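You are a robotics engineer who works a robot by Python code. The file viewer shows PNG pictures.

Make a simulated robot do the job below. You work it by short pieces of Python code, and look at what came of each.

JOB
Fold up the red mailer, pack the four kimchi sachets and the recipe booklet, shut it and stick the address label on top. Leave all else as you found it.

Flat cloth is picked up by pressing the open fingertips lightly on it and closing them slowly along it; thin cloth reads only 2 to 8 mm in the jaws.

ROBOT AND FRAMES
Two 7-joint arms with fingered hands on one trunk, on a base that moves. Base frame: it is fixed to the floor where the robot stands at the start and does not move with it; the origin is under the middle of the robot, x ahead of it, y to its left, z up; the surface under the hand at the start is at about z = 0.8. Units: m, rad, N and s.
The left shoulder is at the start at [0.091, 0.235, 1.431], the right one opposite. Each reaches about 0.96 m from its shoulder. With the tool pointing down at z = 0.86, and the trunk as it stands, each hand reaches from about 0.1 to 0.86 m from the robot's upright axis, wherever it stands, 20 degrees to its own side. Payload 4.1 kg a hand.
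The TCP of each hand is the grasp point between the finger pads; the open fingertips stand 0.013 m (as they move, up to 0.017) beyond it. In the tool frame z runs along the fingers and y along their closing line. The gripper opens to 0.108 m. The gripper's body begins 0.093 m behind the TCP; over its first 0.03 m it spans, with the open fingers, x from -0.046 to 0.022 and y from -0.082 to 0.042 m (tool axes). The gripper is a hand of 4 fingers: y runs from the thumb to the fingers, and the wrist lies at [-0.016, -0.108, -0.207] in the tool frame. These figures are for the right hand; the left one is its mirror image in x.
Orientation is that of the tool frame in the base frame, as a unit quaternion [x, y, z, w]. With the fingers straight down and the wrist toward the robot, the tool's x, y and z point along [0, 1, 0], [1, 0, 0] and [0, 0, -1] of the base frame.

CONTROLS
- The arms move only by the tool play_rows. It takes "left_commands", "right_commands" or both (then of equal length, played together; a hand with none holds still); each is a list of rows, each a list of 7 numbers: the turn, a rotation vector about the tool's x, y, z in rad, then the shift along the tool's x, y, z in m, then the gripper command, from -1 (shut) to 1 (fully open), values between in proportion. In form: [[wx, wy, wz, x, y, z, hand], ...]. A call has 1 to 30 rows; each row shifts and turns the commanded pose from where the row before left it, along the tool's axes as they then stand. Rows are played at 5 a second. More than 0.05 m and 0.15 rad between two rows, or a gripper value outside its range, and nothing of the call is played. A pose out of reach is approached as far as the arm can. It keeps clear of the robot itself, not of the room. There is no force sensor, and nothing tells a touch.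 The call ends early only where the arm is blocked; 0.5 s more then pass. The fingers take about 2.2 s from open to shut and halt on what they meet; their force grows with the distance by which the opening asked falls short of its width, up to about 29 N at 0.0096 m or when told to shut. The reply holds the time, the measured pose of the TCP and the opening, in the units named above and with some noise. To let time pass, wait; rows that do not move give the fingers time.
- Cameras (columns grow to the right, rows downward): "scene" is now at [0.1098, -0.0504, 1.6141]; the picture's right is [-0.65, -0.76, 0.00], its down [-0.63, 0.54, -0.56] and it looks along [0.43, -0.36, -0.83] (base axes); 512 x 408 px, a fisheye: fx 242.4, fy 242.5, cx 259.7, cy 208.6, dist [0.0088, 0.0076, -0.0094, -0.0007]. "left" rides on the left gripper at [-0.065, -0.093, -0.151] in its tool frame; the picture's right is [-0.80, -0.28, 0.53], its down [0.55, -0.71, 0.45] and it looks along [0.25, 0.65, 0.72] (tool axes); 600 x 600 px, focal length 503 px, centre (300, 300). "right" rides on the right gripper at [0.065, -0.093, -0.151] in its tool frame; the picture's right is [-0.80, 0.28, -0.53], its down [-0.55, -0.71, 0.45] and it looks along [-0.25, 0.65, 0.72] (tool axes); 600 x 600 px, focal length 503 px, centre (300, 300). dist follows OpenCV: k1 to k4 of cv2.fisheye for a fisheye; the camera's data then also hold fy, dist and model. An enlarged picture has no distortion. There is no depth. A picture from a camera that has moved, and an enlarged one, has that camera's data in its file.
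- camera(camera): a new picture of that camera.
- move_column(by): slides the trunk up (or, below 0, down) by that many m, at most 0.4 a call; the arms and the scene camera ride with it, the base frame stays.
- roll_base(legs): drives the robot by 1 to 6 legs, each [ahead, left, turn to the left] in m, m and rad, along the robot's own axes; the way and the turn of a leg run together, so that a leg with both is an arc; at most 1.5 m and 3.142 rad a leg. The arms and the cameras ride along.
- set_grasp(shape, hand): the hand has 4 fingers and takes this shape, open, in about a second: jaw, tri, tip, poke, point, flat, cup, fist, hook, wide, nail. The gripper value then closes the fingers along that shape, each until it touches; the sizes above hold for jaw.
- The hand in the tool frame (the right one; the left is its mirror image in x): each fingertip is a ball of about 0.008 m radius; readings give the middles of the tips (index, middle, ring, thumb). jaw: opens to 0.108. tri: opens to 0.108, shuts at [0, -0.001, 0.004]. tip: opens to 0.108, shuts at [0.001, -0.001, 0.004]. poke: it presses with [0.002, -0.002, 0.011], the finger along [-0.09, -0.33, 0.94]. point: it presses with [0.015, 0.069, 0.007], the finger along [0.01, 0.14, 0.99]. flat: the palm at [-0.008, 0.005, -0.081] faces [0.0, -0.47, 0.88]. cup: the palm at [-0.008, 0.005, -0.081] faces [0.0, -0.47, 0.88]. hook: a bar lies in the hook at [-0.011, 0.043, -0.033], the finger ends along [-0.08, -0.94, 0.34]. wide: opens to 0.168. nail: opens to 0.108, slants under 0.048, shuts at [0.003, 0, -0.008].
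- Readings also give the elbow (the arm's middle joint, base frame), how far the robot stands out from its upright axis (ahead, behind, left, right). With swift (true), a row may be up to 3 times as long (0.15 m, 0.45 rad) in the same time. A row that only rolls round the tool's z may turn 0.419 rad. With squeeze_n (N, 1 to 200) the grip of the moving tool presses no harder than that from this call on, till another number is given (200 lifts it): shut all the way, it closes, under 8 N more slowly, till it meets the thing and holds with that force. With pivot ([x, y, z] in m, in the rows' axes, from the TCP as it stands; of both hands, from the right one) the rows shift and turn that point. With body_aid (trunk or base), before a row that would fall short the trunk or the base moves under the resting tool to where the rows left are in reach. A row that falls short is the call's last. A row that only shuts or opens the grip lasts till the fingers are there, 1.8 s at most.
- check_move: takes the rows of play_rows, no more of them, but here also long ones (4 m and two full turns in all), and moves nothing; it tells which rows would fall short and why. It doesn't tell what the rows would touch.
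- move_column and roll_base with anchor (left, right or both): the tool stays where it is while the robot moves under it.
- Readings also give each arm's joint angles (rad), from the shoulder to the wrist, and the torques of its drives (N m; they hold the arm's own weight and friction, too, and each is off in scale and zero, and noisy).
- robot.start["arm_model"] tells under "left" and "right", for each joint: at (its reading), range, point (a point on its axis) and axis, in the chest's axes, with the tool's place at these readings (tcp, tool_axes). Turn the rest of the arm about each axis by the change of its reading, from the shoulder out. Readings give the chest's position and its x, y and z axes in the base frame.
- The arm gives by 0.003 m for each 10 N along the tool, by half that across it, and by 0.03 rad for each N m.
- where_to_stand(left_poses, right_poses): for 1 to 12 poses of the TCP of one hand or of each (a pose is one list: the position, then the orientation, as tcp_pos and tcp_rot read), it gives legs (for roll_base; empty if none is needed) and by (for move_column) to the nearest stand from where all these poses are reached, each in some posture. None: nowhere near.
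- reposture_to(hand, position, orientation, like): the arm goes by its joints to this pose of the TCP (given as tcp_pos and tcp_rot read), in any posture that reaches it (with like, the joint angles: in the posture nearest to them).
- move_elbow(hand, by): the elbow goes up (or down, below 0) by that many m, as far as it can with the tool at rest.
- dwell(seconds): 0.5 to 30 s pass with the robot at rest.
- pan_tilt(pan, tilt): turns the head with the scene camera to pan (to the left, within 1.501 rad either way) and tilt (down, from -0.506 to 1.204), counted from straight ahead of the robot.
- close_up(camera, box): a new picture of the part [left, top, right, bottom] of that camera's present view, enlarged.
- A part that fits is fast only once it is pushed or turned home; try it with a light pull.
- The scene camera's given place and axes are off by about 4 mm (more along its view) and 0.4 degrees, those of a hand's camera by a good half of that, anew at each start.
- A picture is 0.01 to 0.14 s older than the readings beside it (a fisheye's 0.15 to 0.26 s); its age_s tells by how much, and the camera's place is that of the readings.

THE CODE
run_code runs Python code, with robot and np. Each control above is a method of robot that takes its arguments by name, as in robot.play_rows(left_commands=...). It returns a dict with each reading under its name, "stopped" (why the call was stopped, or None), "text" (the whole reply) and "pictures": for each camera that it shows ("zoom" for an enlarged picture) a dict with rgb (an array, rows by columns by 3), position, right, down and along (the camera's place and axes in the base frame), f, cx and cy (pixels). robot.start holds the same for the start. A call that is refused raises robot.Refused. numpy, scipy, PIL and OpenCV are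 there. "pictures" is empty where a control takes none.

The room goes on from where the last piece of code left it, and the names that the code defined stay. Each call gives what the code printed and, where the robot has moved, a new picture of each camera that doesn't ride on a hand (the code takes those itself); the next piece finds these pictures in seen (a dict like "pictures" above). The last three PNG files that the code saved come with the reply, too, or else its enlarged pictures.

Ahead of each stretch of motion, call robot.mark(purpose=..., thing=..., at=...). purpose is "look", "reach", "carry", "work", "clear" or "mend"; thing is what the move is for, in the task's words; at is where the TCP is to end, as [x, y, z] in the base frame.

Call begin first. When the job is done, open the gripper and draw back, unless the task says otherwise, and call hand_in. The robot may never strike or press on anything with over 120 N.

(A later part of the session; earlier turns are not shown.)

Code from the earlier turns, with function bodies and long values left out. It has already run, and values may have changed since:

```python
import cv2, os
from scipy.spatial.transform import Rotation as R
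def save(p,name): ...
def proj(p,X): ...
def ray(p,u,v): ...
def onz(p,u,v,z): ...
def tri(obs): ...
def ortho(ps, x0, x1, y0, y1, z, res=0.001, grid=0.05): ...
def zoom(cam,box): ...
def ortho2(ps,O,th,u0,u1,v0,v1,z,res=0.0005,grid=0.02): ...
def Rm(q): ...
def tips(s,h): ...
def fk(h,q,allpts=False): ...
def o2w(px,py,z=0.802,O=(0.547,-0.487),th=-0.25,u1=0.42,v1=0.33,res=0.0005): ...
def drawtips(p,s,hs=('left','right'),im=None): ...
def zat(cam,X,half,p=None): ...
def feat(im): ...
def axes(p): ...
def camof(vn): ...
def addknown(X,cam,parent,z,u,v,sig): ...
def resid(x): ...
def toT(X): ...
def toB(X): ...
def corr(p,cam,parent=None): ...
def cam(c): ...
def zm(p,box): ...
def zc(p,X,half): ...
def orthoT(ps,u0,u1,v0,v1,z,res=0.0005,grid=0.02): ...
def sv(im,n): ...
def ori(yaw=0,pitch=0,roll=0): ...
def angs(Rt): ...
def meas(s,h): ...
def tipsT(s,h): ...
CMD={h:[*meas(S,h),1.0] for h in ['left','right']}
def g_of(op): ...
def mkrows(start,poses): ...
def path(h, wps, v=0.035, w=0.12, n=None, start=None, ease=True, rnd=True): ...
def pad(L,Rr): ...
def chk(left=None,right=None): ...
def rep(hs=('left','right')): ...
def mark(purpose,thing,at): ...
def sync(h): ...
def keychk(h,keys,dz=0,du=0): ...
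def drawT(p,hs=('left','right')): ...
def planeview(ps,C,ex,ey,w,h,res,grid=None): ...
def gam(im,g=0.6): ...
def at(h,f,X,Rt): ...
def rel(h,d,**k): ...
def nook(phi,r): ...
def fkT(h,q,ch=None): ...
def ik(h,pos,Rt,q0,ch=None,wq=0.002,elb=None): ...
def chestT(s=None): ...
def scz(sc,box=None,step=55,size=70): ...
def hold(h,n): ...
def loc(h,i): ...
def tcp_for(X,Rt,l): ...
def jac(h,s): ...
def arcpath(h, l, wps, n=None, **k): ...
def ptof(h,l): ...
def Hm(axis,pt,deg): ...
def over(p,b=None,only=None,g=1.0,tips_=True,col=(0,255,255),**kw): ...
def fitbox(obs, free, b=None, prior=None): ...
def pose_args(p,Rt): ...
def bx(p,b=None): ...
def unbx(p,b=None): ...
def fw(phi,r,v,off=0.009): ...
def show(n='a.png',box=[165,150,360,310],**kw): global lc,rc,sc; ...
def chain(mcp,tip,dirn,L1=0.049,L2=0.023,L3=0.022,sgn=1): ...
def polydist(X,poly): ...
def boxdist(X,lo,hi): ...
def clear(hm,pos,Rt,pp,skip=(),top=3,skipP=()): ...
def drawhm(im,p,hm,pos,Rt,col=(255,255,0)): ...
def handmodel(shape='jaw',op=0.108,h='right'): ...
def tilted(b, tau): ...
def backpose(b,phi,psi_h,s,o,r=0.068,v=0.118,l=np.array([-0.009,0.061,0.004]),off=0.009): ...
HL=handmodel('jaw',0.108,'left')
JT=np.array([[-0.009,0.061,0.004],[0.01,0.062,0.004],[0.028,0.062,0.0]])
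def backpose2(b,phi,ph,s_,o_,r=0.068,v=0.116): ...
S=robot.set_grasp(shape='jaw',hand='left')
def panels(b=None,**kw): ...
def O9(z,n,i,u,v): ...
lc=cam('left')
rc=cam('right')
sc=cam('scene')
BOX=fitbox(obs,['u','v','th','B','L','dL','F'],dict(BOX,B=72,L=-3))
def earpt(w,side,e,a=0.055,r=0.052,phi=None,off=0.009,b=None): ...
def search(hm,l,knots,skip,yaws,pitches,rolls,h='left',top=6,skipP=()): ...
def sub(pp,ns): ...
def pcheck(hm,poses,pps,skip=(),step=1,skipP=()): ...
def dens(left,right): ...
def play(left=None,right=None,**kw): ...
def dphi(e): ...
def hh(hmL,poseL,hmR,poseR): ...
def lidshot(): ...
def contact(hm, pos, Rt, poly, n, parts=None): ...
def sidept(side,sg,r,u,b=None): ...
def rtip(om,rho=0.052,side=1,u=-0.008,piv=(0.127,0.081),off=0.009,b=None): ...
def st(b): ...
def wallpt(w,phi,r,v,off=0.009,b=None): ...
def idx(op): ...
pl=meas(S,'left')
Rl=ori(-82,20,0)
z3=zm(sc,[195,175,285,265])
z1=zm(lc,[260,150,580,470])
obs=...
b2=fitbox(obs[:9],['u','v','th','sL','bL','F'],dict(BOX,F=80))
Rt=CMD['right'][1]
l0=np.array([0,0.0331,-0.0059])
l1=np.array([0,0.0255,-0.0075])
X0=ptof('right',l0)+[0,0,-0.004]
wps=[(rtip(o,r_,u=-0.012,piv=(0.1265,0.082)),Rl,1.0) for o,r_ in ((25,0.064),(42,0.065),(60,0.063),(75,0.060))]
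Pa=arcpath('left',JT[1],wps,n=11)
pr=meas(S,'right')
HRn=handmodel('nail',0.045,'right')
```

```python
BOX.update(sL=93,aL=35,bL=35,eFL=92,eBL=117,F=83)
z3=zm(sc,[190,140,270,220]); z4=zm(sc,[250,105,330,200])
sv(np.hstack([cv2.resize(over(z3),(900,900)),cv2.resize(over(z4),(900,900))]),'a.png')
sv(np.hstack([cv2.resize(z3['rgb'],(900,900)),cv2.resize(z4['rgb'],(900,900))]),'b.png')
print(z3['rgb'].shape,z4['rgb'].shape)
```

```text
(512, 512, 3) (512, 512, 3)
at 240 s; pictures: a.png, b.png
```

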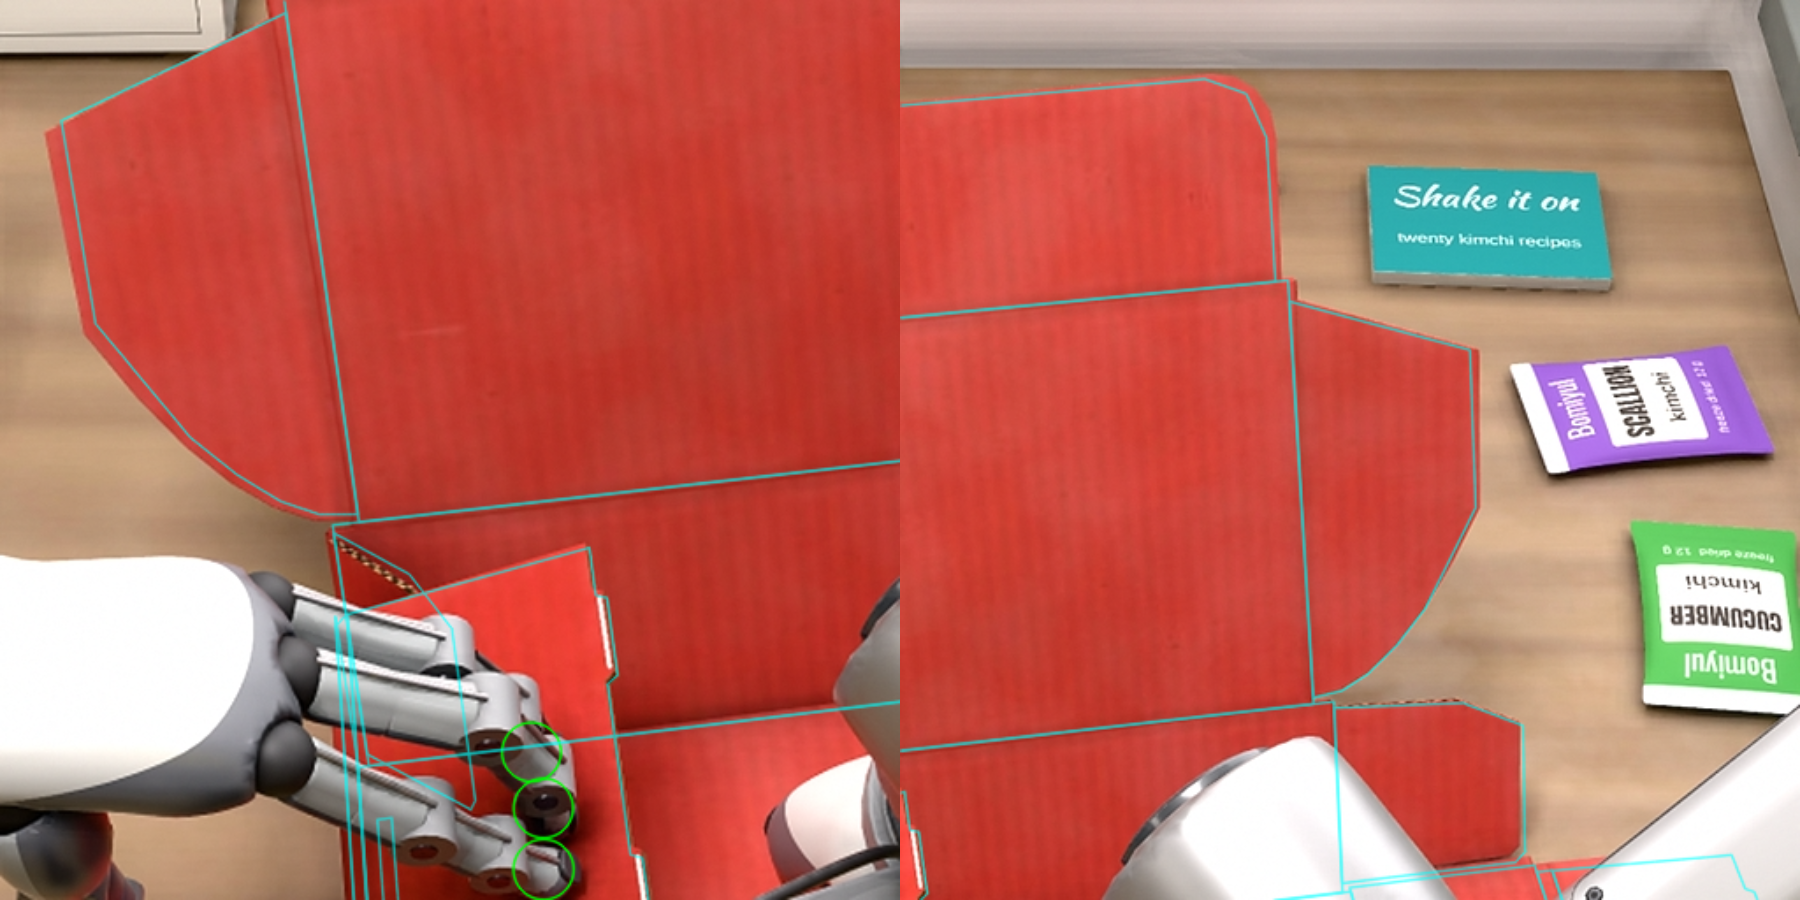

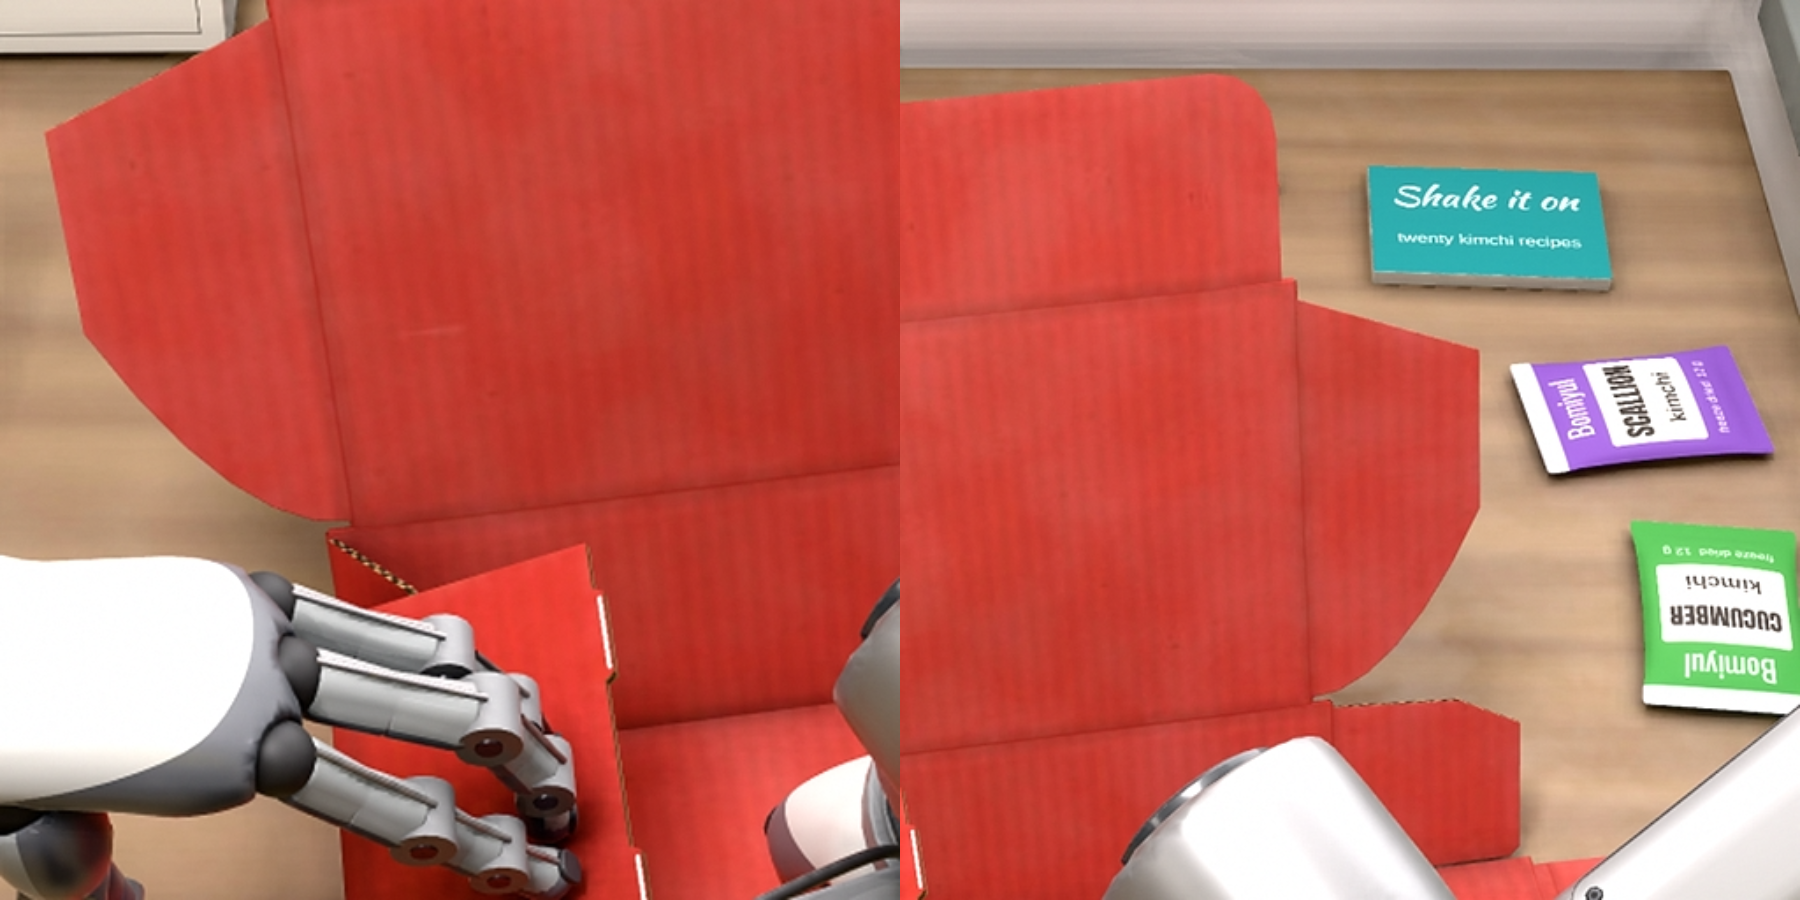

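```python
k3=512/900
obs=[(z3,'dL',6,45*k3,132*k3),(z3,'dL',5,85*k3,335*k3),(z3,'B',1,327*k3,529*k3),(z3,'bL',10,586*k3,544*k3),(z4,'dR',6,579*k3,350*k3),(z4,'dR',5,579*k3,510*k3),(z4,'L',2,397*k3,279*k3),(z4,'eBR',3,620*k3,722*k3),(z4,'B',2,432*k3,700*k3),(z4,'sR',2,631*k3,858*k3)]
b2=fitbox(obs,['B','L','dL','dR','u','v'],BOX)
print(BOX['u'],BOX['v'])
b2=fitbox(obs,['B','L','dL','dR'],BOX); BOX.update(b2)
def lidframe(b):
    pp=panels(b)['L']; er=pp[1]-pp[0]; er/=np.linalg.norm(er); ev=pp[0]-pp[3]; ev/=np.linalg.norm(ev); n=np.cross(ev,er)  # outer normal
    return (pp[0]+pp[3])/2,er,ev,n
def flappose(b,s=0.10,v=-0.166,psi=20,tw=0,back=0):
    o,er,ev,n=lidframe(b); p=np.radians(psi)
    z=np.cos(p)*ev+np.sin(p)*n; y=np.cos(p)*n-np.sin(p)*ev; Rt=np.c_[np.cross(y,z),y,z]
    Rt=R.from_rotvec(-ev*np.radians(tw)).as_matrix()@Rt
    return o+s*er+v*ev-back*z,Rt
print(lidframe(BOX))
pg,Rp=flappose(BOX); print(pg,angs(Rp),Rp[:,0],np.linalg.det(Rp))
HRj=handmodel('jaw',0.108,'right'); HRs=handmodel('jaw',0.004,'right'); HRm=handmodel('jaw',0.05,'right')
print(clear(HRm,pg,Rp,panels(),top=4),clear(HRs,pg,Rp,panels(),skip=('i2','m2','r2','t2'),top=4))
q=S['right_joint angles']
for Bv in (52,70,90):
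    p_,R_=flappose(dict(BOX,B=Bv)); q,e,el=ik('right',p_,R_,q); print(p_.round(3),q.round(2),round(e,4),el.round(2))
```

```text
{'B': 55.8, 'L': 0.5, 'dL': 11.8, 'dR': -1.7, 'u': -0.0827, 'v': 0.0006} res mm [0.5 0.2 1.3 0.9 0.4 0.8 0.3 1.1 0.4 1.6]
-0.0844563560420613 -0.0012723826778719763
{'B': 52.0, 'L': 4.5, 'dL': 8.8, 'dR': -3.4} res mm [2.3 2.  2.1 1.4 0.4 0.6 1.6 1.8 0.9 3.2]
(array([0.04407641, 0.01747541, 0.06368763]), array([0.54486064, 0.07947337, 0.83475198]), array([-0.14433273,  0.98952921,  0.        ]), array([ 0.82601147,  0.12048203, -0.55062613]))
[ 0.12252171 -0.1388391   0.14716283] [-81.70135889 -70.          56.59002108] [0.54486064 0.07947337 0.83475198] 0.9999999999999999
[(14.0, 'i1', 'dR'), (37.0, 't2', 'L'), (71.3, 't2', 'T'), (75.0, 'r2', 'eBR')] [(-8.8, 'i1', 'dR'), (56.6, 't1', 'L'), (69.6, 'r1', 'eBR'), (80.3, 'i1', 'T')]
[ 0.123 -0.139  0.147] [ 0.74  0.93 -1.18  1.62  0.83 -0.14  2.22] 0.0 [-0.28 -0.49  0.34]
[ 0.073 -0.146  0.172] [ 0.38  0.83 -0.8   1.74  0.53 -0.07  2.05] 0.0 [-0.37 -0.49  0.25]
[ 0.012 -0.155  0.18 ] [ 0.15  0.73 -0.66  1.76  0.39  0.22  1.8 ] 0.0 [-0.44 -0.47  0.21]
at 240 s; pictures: none, as the robot has not moved
```

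```python
BOX.update(u=-0.0836,v=-0.0003,B=54,L=2.3,dL=10,dR=-2)
pg,Rp=flappose(BOX,psi=10,v=-0.164); ppre,_=flappose(BOX,psi=10,v=-0.164,back=0.06)
p0,R0,g0=CMD['right']
A=path('right',[(p0+[0,0,0.012],R0,g_of(0.05)),(p0+[-0.002,0,0.045],R0,g_of(0.075)),(p0+[0,-0.01,0.10],ori(20,-15,3),g_of(0.075))],n=7)
from scipy.spatial.transform import Slerp
def sler(Ra,Rb,t): return Slerp([0,1],R.from_matrix([Ra,Rb]))(t).as_matrix()
Rm=A[-1][1]
B_=path('right',[(np.array([-0.10,-0.13,0.16]),sler(Rm,Rp,0.4),g_of(0.075)),(np.array([0.03,-0.22,0.17]),sler(Rm,Rp,0.85),g_of(0.075)),(ppre,Rp,g_of(0.075))],start=A[-1],n=14)
hm=handmodel('nail',0.075,'right')
pcheck(hm,A+B_,panels()); pl=meas(S,'left'); print([hh(HL,pl,hm,p) for p in A+B_])
C_=path('right',[(pg,Rp,g_of(0.06))],start=B_[-1],n=5)
pcheck(handmodel('jaw',0.065,'right'),C_,panels())
D_=[flappose(dict(BOX,B=Bv),psi=10,v=-0.164)+(-1,) for Bv in (60,70,80,90)]
chk(right=A+B_+C_+D_)
q=S['right_joint angles']
for p in (A+B_+C_+D_)[1::3]:
    q,e,el=ik('right',p[0],p[1],q); print(q.round(2),round(e,4),el.round(2))
```

```text
[(-14.7, 'i2', 'table'), (-3.3, 'i2', 'base'), (4.5, 't1', 'F'), (12.5, 't2', 'F'), (21.1, 't2', 'F'), (33.2, 'i0', 'bL'), (32.1, 'i0', 'bL'), (37.7, 'i2', 'F'), (45.7, 'i2', 'F'), (59.2, 'i2', 'F'), (71.3, 't2', 'F'), (82.0, 't2', 'F'), (93.4, 't2', 'F'), (103.2, 't2', 'eFR'), (89.0, 'i0', 'dR'), (79.8, 'i2', 'dR'), (67.3, 'i2', 'dR'), (56.8, 'i2', 'dR'), (34.9, 'i2', 'dR'), (38.7, 'i2', 'dR'), (43.1, 'i2', 'dR')]
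Traceback (most recent call last):
  File "code116", line 10, in <module>
    pcheck(hm,A+B_,panels()); pl=meas(S,'left'); print([hh(HL,pl,hm,p) for p in A+B_])
                                 ~~~~^^^^^^^^^^
  File "code18", line 8, in meas
    def meas(s,h): return toT(s[h+'_tcp_pos']), RT.T@Rm(s[h+'_tcp_rot'])
                                                     ~~^^^^^^^^^^^^^^^^^
TypeError: 'numpy.ndarray' object is not callable
at 240 s; pictures: none, as the robot has not moved
```

```python
R_mid=Rm
def Rm(q): return R.from_quat(q).as_matrix()
import types,dis
used=set()
for n_,f_ in list(globals().items()):
    if isinstance(f_,types.FunctionType) and f_.__globals__ is globals():
        st_=[f_.__code__]
        while st_:
            c_=st_.pop(); used|={i.argval for i in dis.get_instructions(c_) if i.opname=='LOAD_GLOBAL'}; st_+=[x for x in c_.co_consts if isinstance(x,types.CodeType)]
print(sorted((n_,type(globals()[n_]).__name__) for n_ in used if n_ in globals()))
pl=meas(S,'left'); print(pl[0],angs(pl[1])); print([hh(HL,pl,hm,p) for p in A+B_])
C_=path('right',[(pg,Rp,g_of(0.06))],start=B_[-1],n=5)
pcheck(handmodel('jaw',0.065,'right'),C_,panels())
D_=[flappose(dict(BOX,B=Bv),psi=10,v=-0.164)+(-1,) for Bv in (60,70,80,90)]
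chk(right=A+B_+C_+D_)
q=S['right_joint angles']
for p in (A+B_+C_+D_)[1::3]:
    q,e,el=ik('right',p[0],p[1],q); print(q.round(2),round(e,4),el.round(2))
```

```text
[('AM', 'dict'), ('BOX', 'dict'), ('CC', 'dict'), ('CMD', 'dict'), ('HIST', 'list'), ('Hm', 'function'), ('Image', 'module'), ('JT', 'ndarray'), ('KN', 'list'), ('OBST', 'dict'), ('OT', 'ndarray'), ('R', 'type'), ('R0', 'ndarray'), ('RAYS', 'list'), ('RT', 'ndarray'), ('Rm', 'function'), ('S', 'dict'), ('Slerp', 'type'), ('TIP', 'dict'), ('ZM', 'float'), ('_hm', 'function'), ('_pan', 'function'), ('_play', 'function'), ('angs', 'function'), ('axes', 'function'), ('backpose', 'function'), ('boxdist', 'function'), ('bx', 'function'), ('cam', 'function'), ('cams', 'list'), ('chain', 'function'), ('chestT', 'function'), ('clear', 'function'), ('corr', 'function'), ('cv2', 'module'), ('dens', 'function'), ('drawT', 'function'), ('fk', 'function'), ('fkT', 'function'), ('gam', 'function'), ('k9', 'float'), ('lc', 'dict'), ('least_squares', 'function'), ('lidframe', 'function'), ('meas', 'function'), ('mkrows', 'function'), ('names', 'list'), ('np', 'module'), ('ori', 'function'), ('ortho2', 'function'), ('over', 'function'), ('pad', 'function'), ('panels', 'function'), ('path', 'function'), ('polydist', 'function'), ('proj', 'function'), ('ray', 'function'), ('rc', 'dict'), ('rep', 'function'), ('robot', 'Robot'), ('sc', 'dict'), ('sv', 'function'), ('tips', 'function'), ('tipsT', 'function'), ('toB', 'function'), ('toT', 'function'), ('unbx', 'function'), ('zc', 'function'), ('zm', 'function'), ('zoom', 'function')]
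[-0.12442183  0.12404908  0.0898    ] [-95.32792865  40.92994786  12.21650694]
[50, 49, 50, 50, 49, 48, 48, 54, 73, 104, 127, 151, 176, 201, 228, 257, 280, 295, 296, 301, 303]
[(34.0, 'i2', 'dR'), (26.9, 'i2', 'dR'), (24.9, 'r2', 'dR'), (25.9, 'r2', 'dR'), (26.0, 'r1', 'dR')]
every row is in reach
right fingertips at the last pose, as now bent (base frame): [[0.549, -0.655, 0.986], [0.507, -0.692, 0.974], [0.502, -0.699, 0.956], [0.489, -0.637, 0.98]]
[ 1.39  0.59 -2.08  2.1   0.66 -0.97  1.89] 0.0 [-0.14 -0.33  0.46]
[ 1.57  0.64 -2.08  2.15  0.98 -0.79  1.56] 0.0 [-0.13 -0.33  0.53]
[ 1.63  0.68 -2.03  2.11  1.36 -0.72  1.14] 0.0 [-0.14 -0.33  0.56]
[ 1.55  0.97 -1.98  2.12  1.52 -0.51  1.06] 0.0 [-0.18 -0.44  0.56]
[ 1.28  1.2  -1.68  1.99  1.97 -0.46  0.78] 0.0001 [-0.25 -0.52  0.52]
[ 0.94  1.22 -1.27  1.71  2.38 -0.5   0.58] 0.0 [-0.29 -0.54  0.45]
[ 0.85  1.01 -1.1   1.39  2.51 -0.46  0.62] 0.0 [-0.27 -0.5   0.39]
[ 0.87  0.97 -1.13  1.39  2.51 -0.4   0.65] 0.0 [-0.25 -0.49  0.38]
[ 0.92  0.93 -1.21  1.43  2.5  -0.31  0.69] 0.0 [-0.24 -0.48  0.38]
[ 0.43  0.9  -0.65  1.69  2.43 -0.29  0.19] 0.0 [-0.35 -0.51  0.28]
at 243 s; pictures: scene
```

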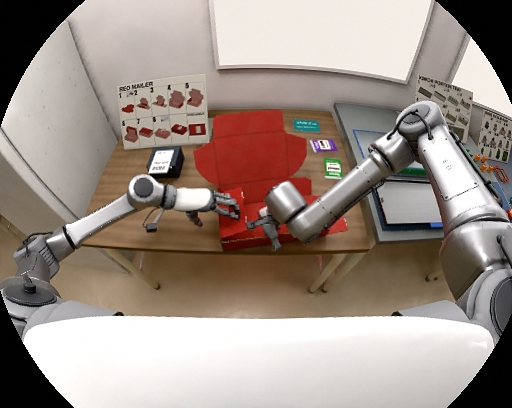

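```python
R0=np.array([[0,1,0],[1,0,0],[0,0,-1.]])
print(angs(meas(S,'left')[1]),angs(meas(S,'right')[1]),angs(CMD['right'][1]))
PROT={n_:globals()[n_] for n_ in used if n_ in globals() and n_ not in('S','sc','lc','rc','BOX','CMD','HIST','k9','names','cams','KN','RAYS')}
PROT.update({n_:f_ for n_,f_ in globals().items() if isinstance(f_,types.FunctionType)})
_play0=play
def guard():
    bad=[n_ for n_,v_ in PROT.items() if globals()[n_] is not v_ and not (isinstance(v_,types.FunctionType) and isinstance(globals()[n_],types.FunctionType))]
    assert not bad,bad
def play(left=None,right=None,**kw):
    guard(); return _play0(left,right,**kw)
pc,Rc_,gc=CMD['right']
A=path('right',[(pc+[0,0,0.012],Rc_,g_of(0.05)),(pc+[-0.002,0,0.045],Rc_,g_of(0.075)),(pc+[0,-0.01,0.10],ori(20,-15,3),g_of(0.075))],n=7)
Rmid=A[-1][1]
B_=path('right',[(np.array([-0.10,-0.13,0.16]),sler(Rmid,Rp,0.4),g_of(0.075)),(np.array([0.03,-0.22,0.17]),sler(Rmid,Rp,0.85),g_of(0.075)),(ppre,Rp,g_of(0.075))],start=A[-1],n=14)
pcheck(hm,A+B_,panels()); print([hh(HL,meas(S,'left'),hm,p) for p in A+B_])
chk(right=A+B_+C_+D_)
```

```text
[-81.82664669  20.40412423   0.19400246] [ 18.38970334 -21.85711142   0.43496816] [ 18. -22.   0.]
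[(-16.1, 'i2', 'table'), (-8.1, 'i2', 'table'), (1.3, 't1', 'F'), (4.7, 't1', 'F'), (14.2, 't2', 'F'), (28.2, 't2', 'F'), (37.6, 't2', 'F'), (38.7, 't2', 'F'), (42.9, 't2', 'F'), (51.4, 't2', 'F'), (62.1, 't2', 'F'), (74.3, 't2', 'F'), (85.5, 't2', 'F'), (98.4, 't2', 'eFR'), (93.4, 'i2', 'dR'), (78.5, 'i2', 'dR'), (67.6, 'i2', 'dR'), (53.6, 'i2', 'dR'), (35.8, 'i2', 'dR'), (39.3, 'i2', 'dR'), (43.1, 'i2', 'dR')]
[51, 49, 49, 50, 55, 66, 72, 79, 94, 117, 141, 166, 190, 215, 237, 257, 279, 292, 295, 300, 303]
every row is in reach
right fingertips at the last pose, as now bent (base frame): [[0.549, -0.655, 0.986], [0.507, -0.691, 0.974], [0.503, -0.698, 0.956], [0.489, -0.638, 0.98]]
at 245 s; pictures: scene
```

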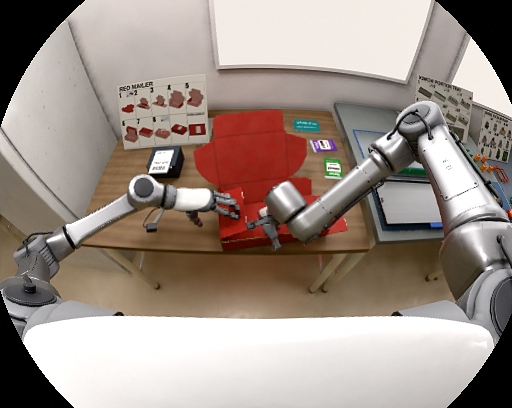

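```python
A=path('right',[(pc+[0,0,0.012],Rc_,g_of(0.048)),(pc+[-0.006,-0.001,0.045],Rc_,g_of(0.08)),(pc+[-0.003,-0.01,0.10],ori(20,-15,3),g_of(0.08))],n=7)
mark('clear','mailer front wall',A[-1][0])
play(right=A)
S=robot.set_grasp(shape='jaw',hand='right'); CMD['right'][2]=1.0
show('a.png')
sv(zm(sc,[195,175,285,265])['rgb'],'b.png')
```

```text
right tcp [-155.   -40.   111.1] err [0.2 1.8 2. ] ang [ 20.1 -14.8   3. ] rerr 0.003 open 0.0811 nail
   tips [[-114.2, -24.0, 95.7], [-142.2, -47.4, 161.3], [-137.7, -65.7, 169.8], [-197.0, -60.5, 120.3]]
   q [1.484, 0.754, -2.047, 2.347, 0.539, -1.042, 1.943] elbow [-0.14 -0.38  0.51]
   tau [18.53, 4.8, 6.45, 3.32, -1.08, 0.03, 0.03]
t 246.6 chest [-0.588  0.006  0.489]
at 248 s; pictures: scene, a.png, b.png
```

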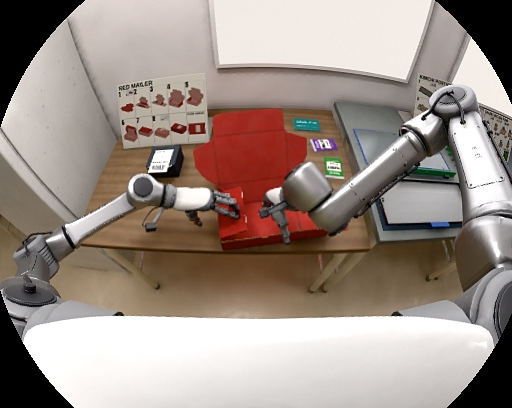

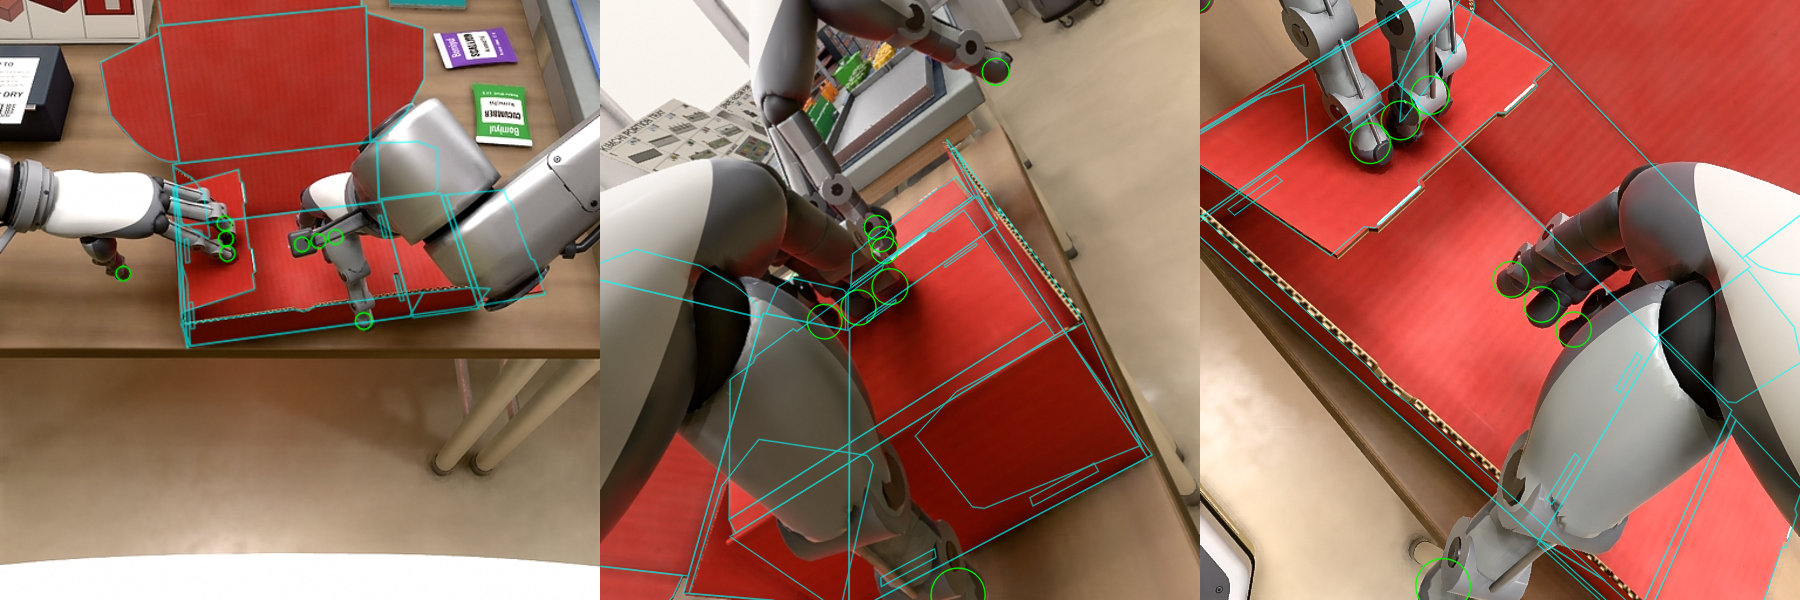

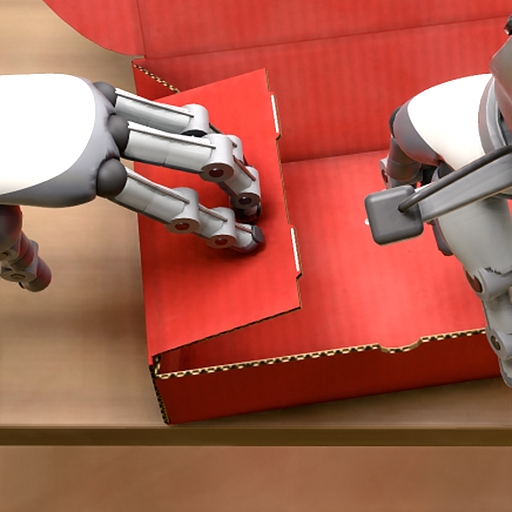

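```python
Rmid=CMD['right'][1]
B_=path('right',[(np.array([-0.10,-0.13,0.165]),sler(Rmid,Rp,0.4),g_of(0.09)),(np.array([0.03,-0.22,0.17]),sler(Rmid,Rp,0.85),g_of(0.07)),(ppre,Rp,g_of(0.06))],n=15)
pcheck(handmodel('jaw',0.1,'right'),B_,panels(),step=2)
mark('reach','mailer back wall (by the lid flap)',pg)
play(right=B_)
show('a.png',box=[200,110,380,290])
```

```text
[(49.6, 't2', 'F'), (58.2, 't2', 'F'), (77.5, 't2', 'F'), (96.0, 't2', 'F'), (75.9, 'i2', 'dR'), (56.2, 'i2', 'dR'), (39.4, 'i2', 'dR'), (53.0, 'i2', 'dR')]
right tcp [ 120.8 -194.2  155. ] err [-0.5  1.7  0.7] ang [-81.7 -80.4  56.3] rerr 0.007 open 0.0603 jaw
   tips [[156.3, -191.1, 140.0], [147.1, -192.4, 126.0], [137.3, -197.8, 110.8], [87.1, -190.0, 171.8]]
   q [1.203, 1.016, -1.977, 1.473, 1.035, 0.511, 2.372] elbow [-0.22 -0.49  0.45]
   tau [21.14, 10.26, 7.21, -0.34, -0.31, 1.0, -0.11]
t 251.0 chest [-0.586  0.004  0.489]
at 251 s; pictures: scene, a.png
```

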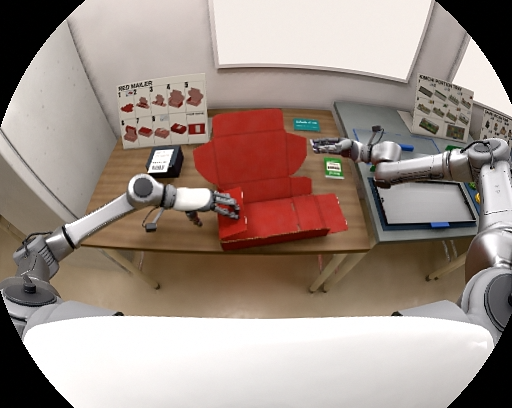

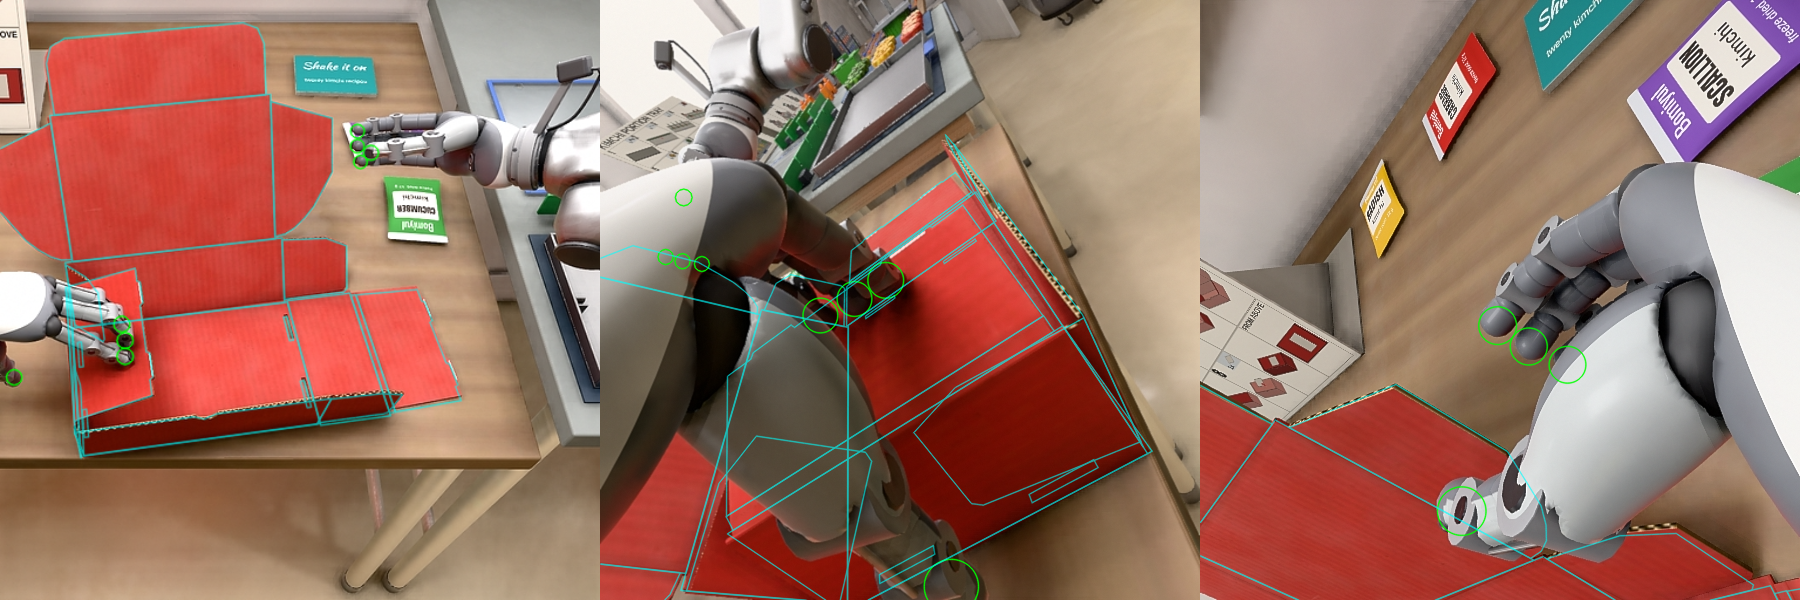

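```python
C_=path('right',[(pg,Rp,g_of(0.03))],n=5)
play(right=C_+[(pg,Rp,-1.0)],quiet=True)
print(S['right_opening'])
D_=path('right',[flappose(dict(BOX,B=Bv,L=Lv),psi=10,v=-0.164)+(-1,) for Bv,Lv in ((60,4),(68,5),(75,6))],n=7)
mark('work','mailer back wall',D_[-1][0])
play(right=D_)
show('a.png',B=75,L=6,eBL=100,dR=6,box=[180,110,360,290])
sv(zm(sc,[195,165,285,255])['rgb'],'b.png')
```

```text
0.0
right tcp [  55.3 -147.3  178.4] err [-0.8 -1.7  1.8] ang [-80.9 -79.4  81.2] rerr 0.005 open 0.0 jaw
   tips [[62.0, -142.0, 185.6], [58.7, -144.8, 169.7], [55.2, -147.7, 151.2], [46.8, -145.0, 181.0]]
   q [0.798, 1.07, -1.419, 1.773, 1.302, 0.419, 1.51] elbow [-0.29 -0.53  0.37]
   tau [17.26, 10.42, 8.44, 4.02, -0.96, 1.15, 0.1]
t 256.1 chest [-0.586  0.005  0.49 ]
at 256 s; pictures: scene, a.png, b.png
```

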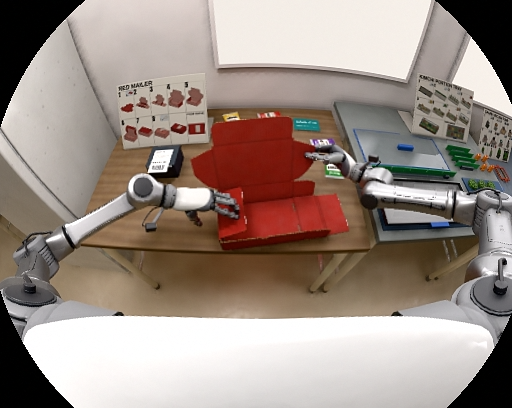

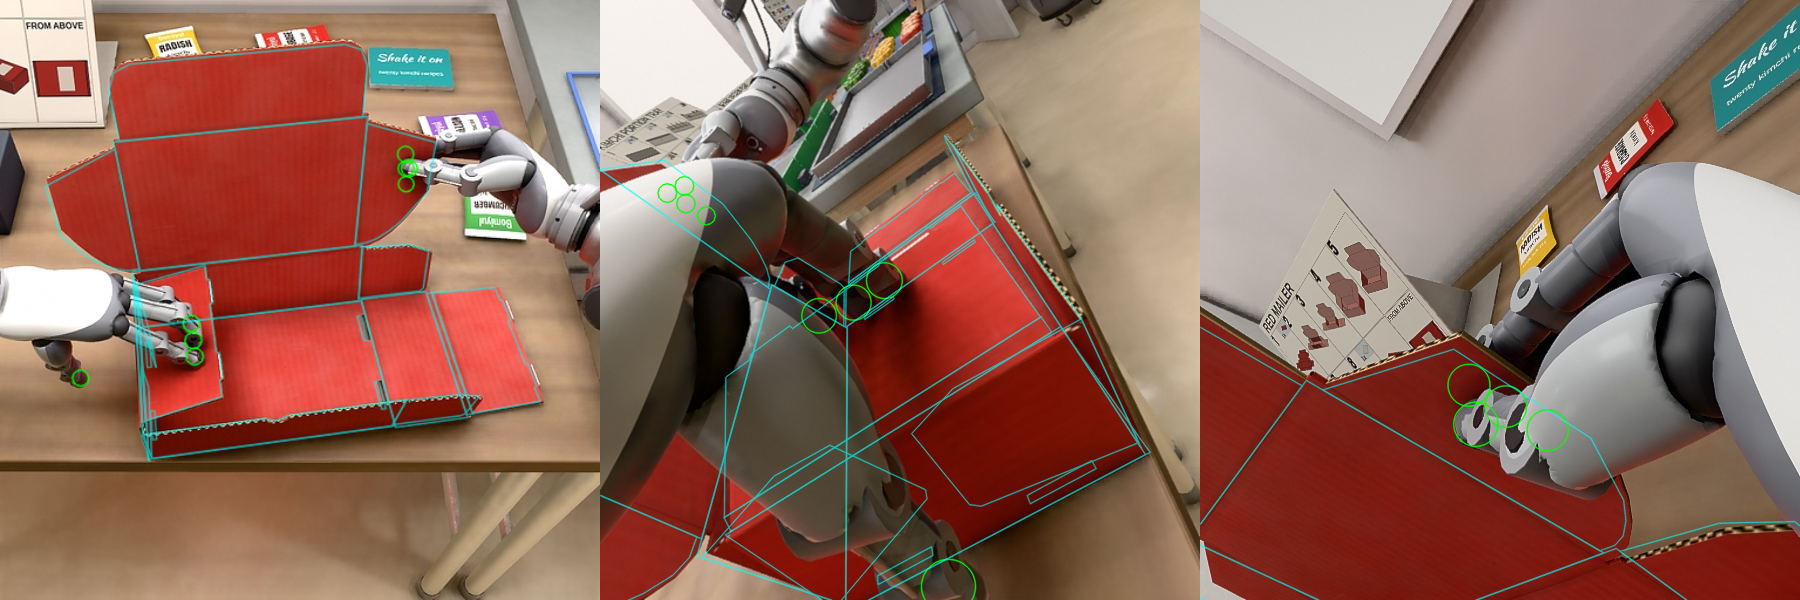

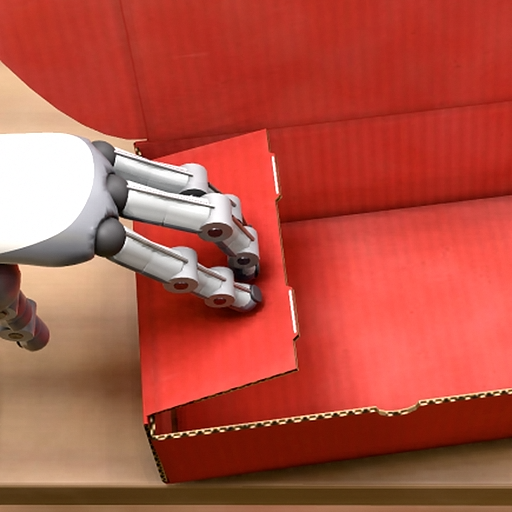

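```python
BOX.update(B=75,L=6,eBL=93,dR=6)
def midtip(op,h='left'): return np.array([0.01 if h=='left' else -0.01,op/2+0.008,0.004])
def rollpose(tau,rho,pitch,vth=0.140,side=1,u=-0.006,b=None,op=None):
    b=b or BOX; a=np.radians(tau/2); piv=(0.129-0.0065*np.sin(a),0.079+0.0065*np.cos(a))
    X=rtip(tau,rho,side=side,u=u,piv=piv,b=b); vt=side*unbx(X,b)[1]
    if op is None: op=(vth-vt)/np.cos(np.radians(pitch))-0.016
    Rt=ori(b['th']-90*side,pitch,0)
    return (X-Rt@midtip(op,'left' if side==1 else 'right'),Rt,g_of(op)),op
t0=ptof('left',JT[1]); print(unbx(t0))
K=[(t0-Rl@midtip(0.068),Rl,g_of(0.068))]
L1=path('left',K,n=7,ease=False)
R1=path('right',[flappose(dict(BOX,B=Bv,L=Lv),psi=10,v=-0.164)+(-1,) for Bv,Lv in ((81,6.5),(87,7))],n=7)
kn=[(90,0.057,20),(110,0.055,12),(130,0.053,5)]
for tau,rho,p_ in kn+[(160,0.052,0),(178,0.051,0)]:
    ps,op=rollpose(tau,rho,p_); print(tau,round(op,4),(unbx(ps[0])*1000).round(0),clear(handmodel('jaw',op,'left'),ps[0],ps[1],panels(sL=90,aL=tau/2,bL=tau/2,B=87,L=7,eBL=90,eFL=90),skip=('i2','m2','r2','t2')),clear(handmodel('jaw',op,'left'),ps[0],ps[1],sub(panels(sL=90,aL=tau/2,bL=tau/2),['bL','sL']),top=2))
L2=path('left',[rollpose(*k_)[0] for k_ in kn],start=L1[-1],n=9)
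play(left=L1,right=R1,quiet=True)
BOX.update(B=87,L=7,eBL=90)
mark('work','mailer left inner wall',L2[-1][0])
play(left=L2)
show('a.png',sL=90,aL=65,bL=65,box=[180,110,360,290])
sv(zm(sc,[195,165,285,255])['rgb'],'b.png')
```

```text
[-0.01298774  0.07003522  0.10622248]
90 0.0613 [-16. 105.  83.] [(11.2, 't1', 'aL'), (11.2, 't1', 'sL'), (13.6, 't1', 'bL')] [(-0.2, 'i2', 'bL'), (1.7, 't2', 'sL')]
110 0.0567 [-16. 105.  69.] [(4.9, 't1', 'aL'), (4.9, 't1', 'sL'), (9.7, 't1', 'bL')] [(-0.3, 'm2', 'bL'), (1.4, 't2', 'sL')]
130 0.0475 [-16. 109.  56.] [(1.3, 't1', 'sL'), (1.9, 't1', 'aL'), (5.1, 't1', 'eFL')] [(-0.4, 'm2', 'bL'), (1.2, 't2', 'sL')]
160 0.0276 [-16. 118.  38.] [(-1.0, 't1', 'sL'), (2.5, 't1', 'eFL'), (6.4, 't1', 'aL')] [(-1.0, 't1', 'sL'), (-0.5, 'i2', 'bL')]
178 0.0123 [-16. 126.  32.] [(-1.0, 't1', 'sL'), (1.5, 'm1', 'bL'), (2.5, 't1', 'eFL')] [(-1.0, 't1', 'sL'), (-0.5, 'm2', 'bL')]
left tcp [-114.4  104.8   57.8] err [ 0.7 -0.1  2. ] ang [-81.8   4.9   0.2] rerr 0.003 open 0.0445 jaw
   tips [[-117.9, 75.5, 56.6], [-99.2, 75.2, 57.1], [-84.5, 82.2, 59.2], [-116.6, 132.6, 53.3]]
   q [0.681, 0.927, -1.093, 1.749, -1.585, 0.726, 2.361] elbow [-0.29  0.51  0.32]
   tau [17.46, 7.32, 8.2, 3.72, 0.76, -0.37, 0.01]
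t 260.5 chest [-0.586  0.004  0.49 ]
at 260 s; pictures: scene, a.png, b.png
```

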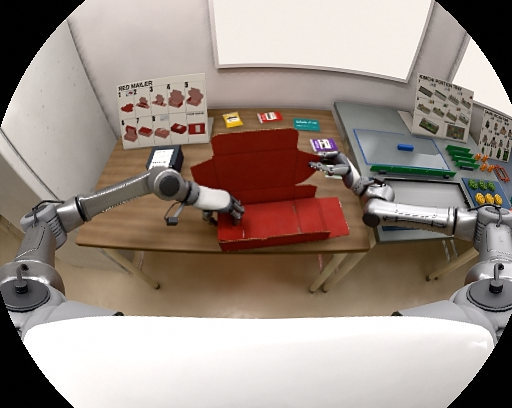

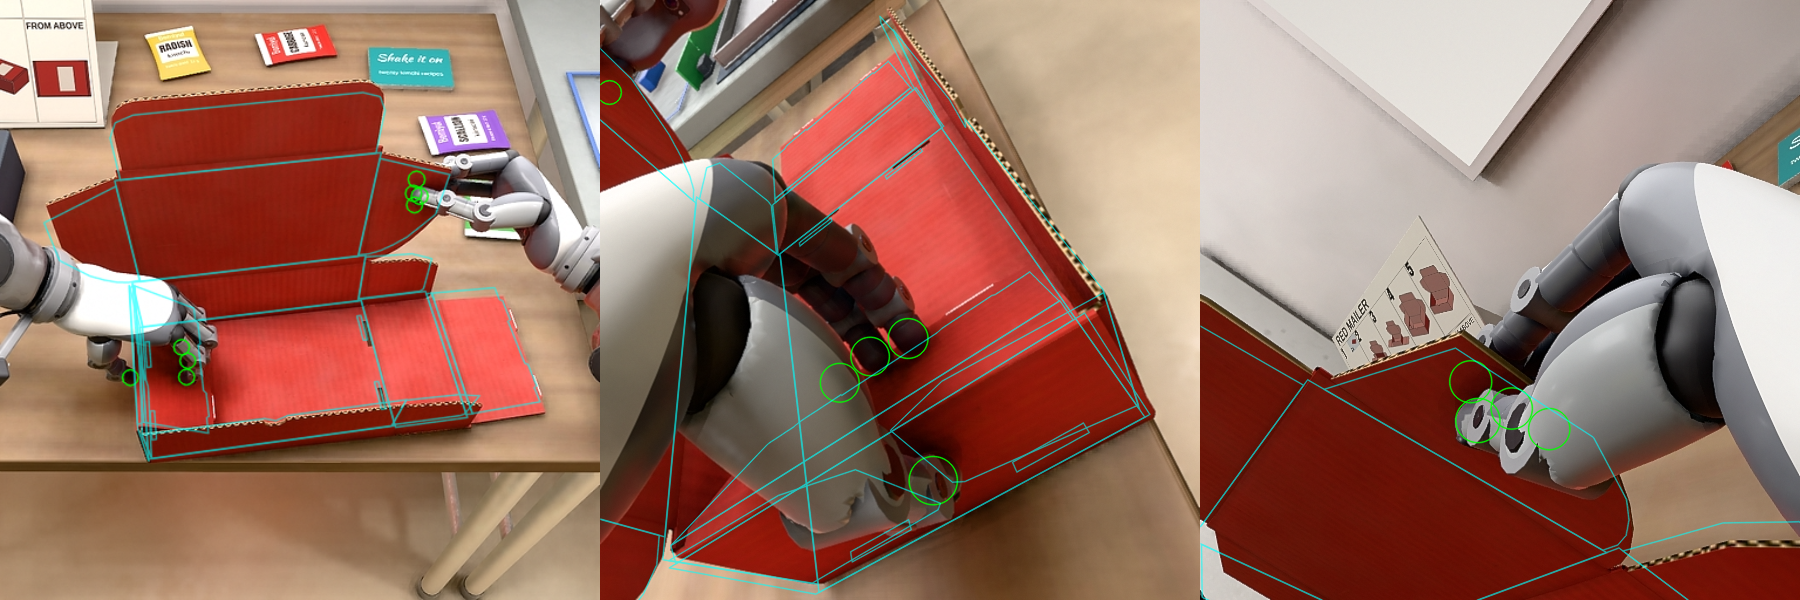

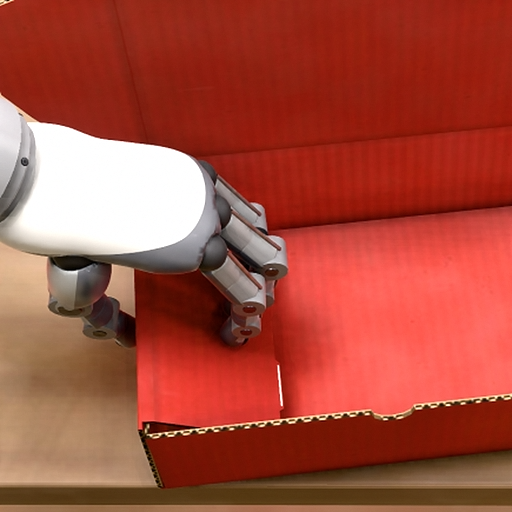

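```python
z3=zm(sc,[195,165,285,255]); z4=zm(sc,[275,170,365,260])
sv(np.hstack([cv2.resize(z3['rgb'],(900,900)),cv2.resize(z4['rgb'],(900,900))]),'b.png')
obs=[(z3,'sL',0,160,488),(z3,'F',1,144,436),(z3,'F',3,392,418),(lc,'sL',0,555,415),(lc,'F',1,503,298),(lc,'sL',1,487,309),(lc,'sL',3,219,584),(lc,'sL',2,70,545)]
b2=fitbox(obs,['u','v','th','F','sL'],dict(BOX,sL=90,aL=62,bL=62))
sv(np.hstack([cv2.resize(over(z3,b2),(900,900)),cv2.resize(over(z4,b2),(900,900))]),'a.png')
print([(unbx(t,b2)*1000).round(1) for t in tipsT(S,'left')])
```

```text
{'u': -0.0892, 'v': -0.0023, 'th': 6.3, 'F': 84.9, 'sL': 92.2} res mm [0.9 0.6 0.  0.6 0.6 0.5 1.  1.4]
[array([-19.9,  80.5,  56.6]), array([-1.5, 78.1, 57.1]), array([14. , 83.5, 59.2]), array([-12.5, 137.1,  53.3])]
at 260 s; pictures: b.png, a.png
```

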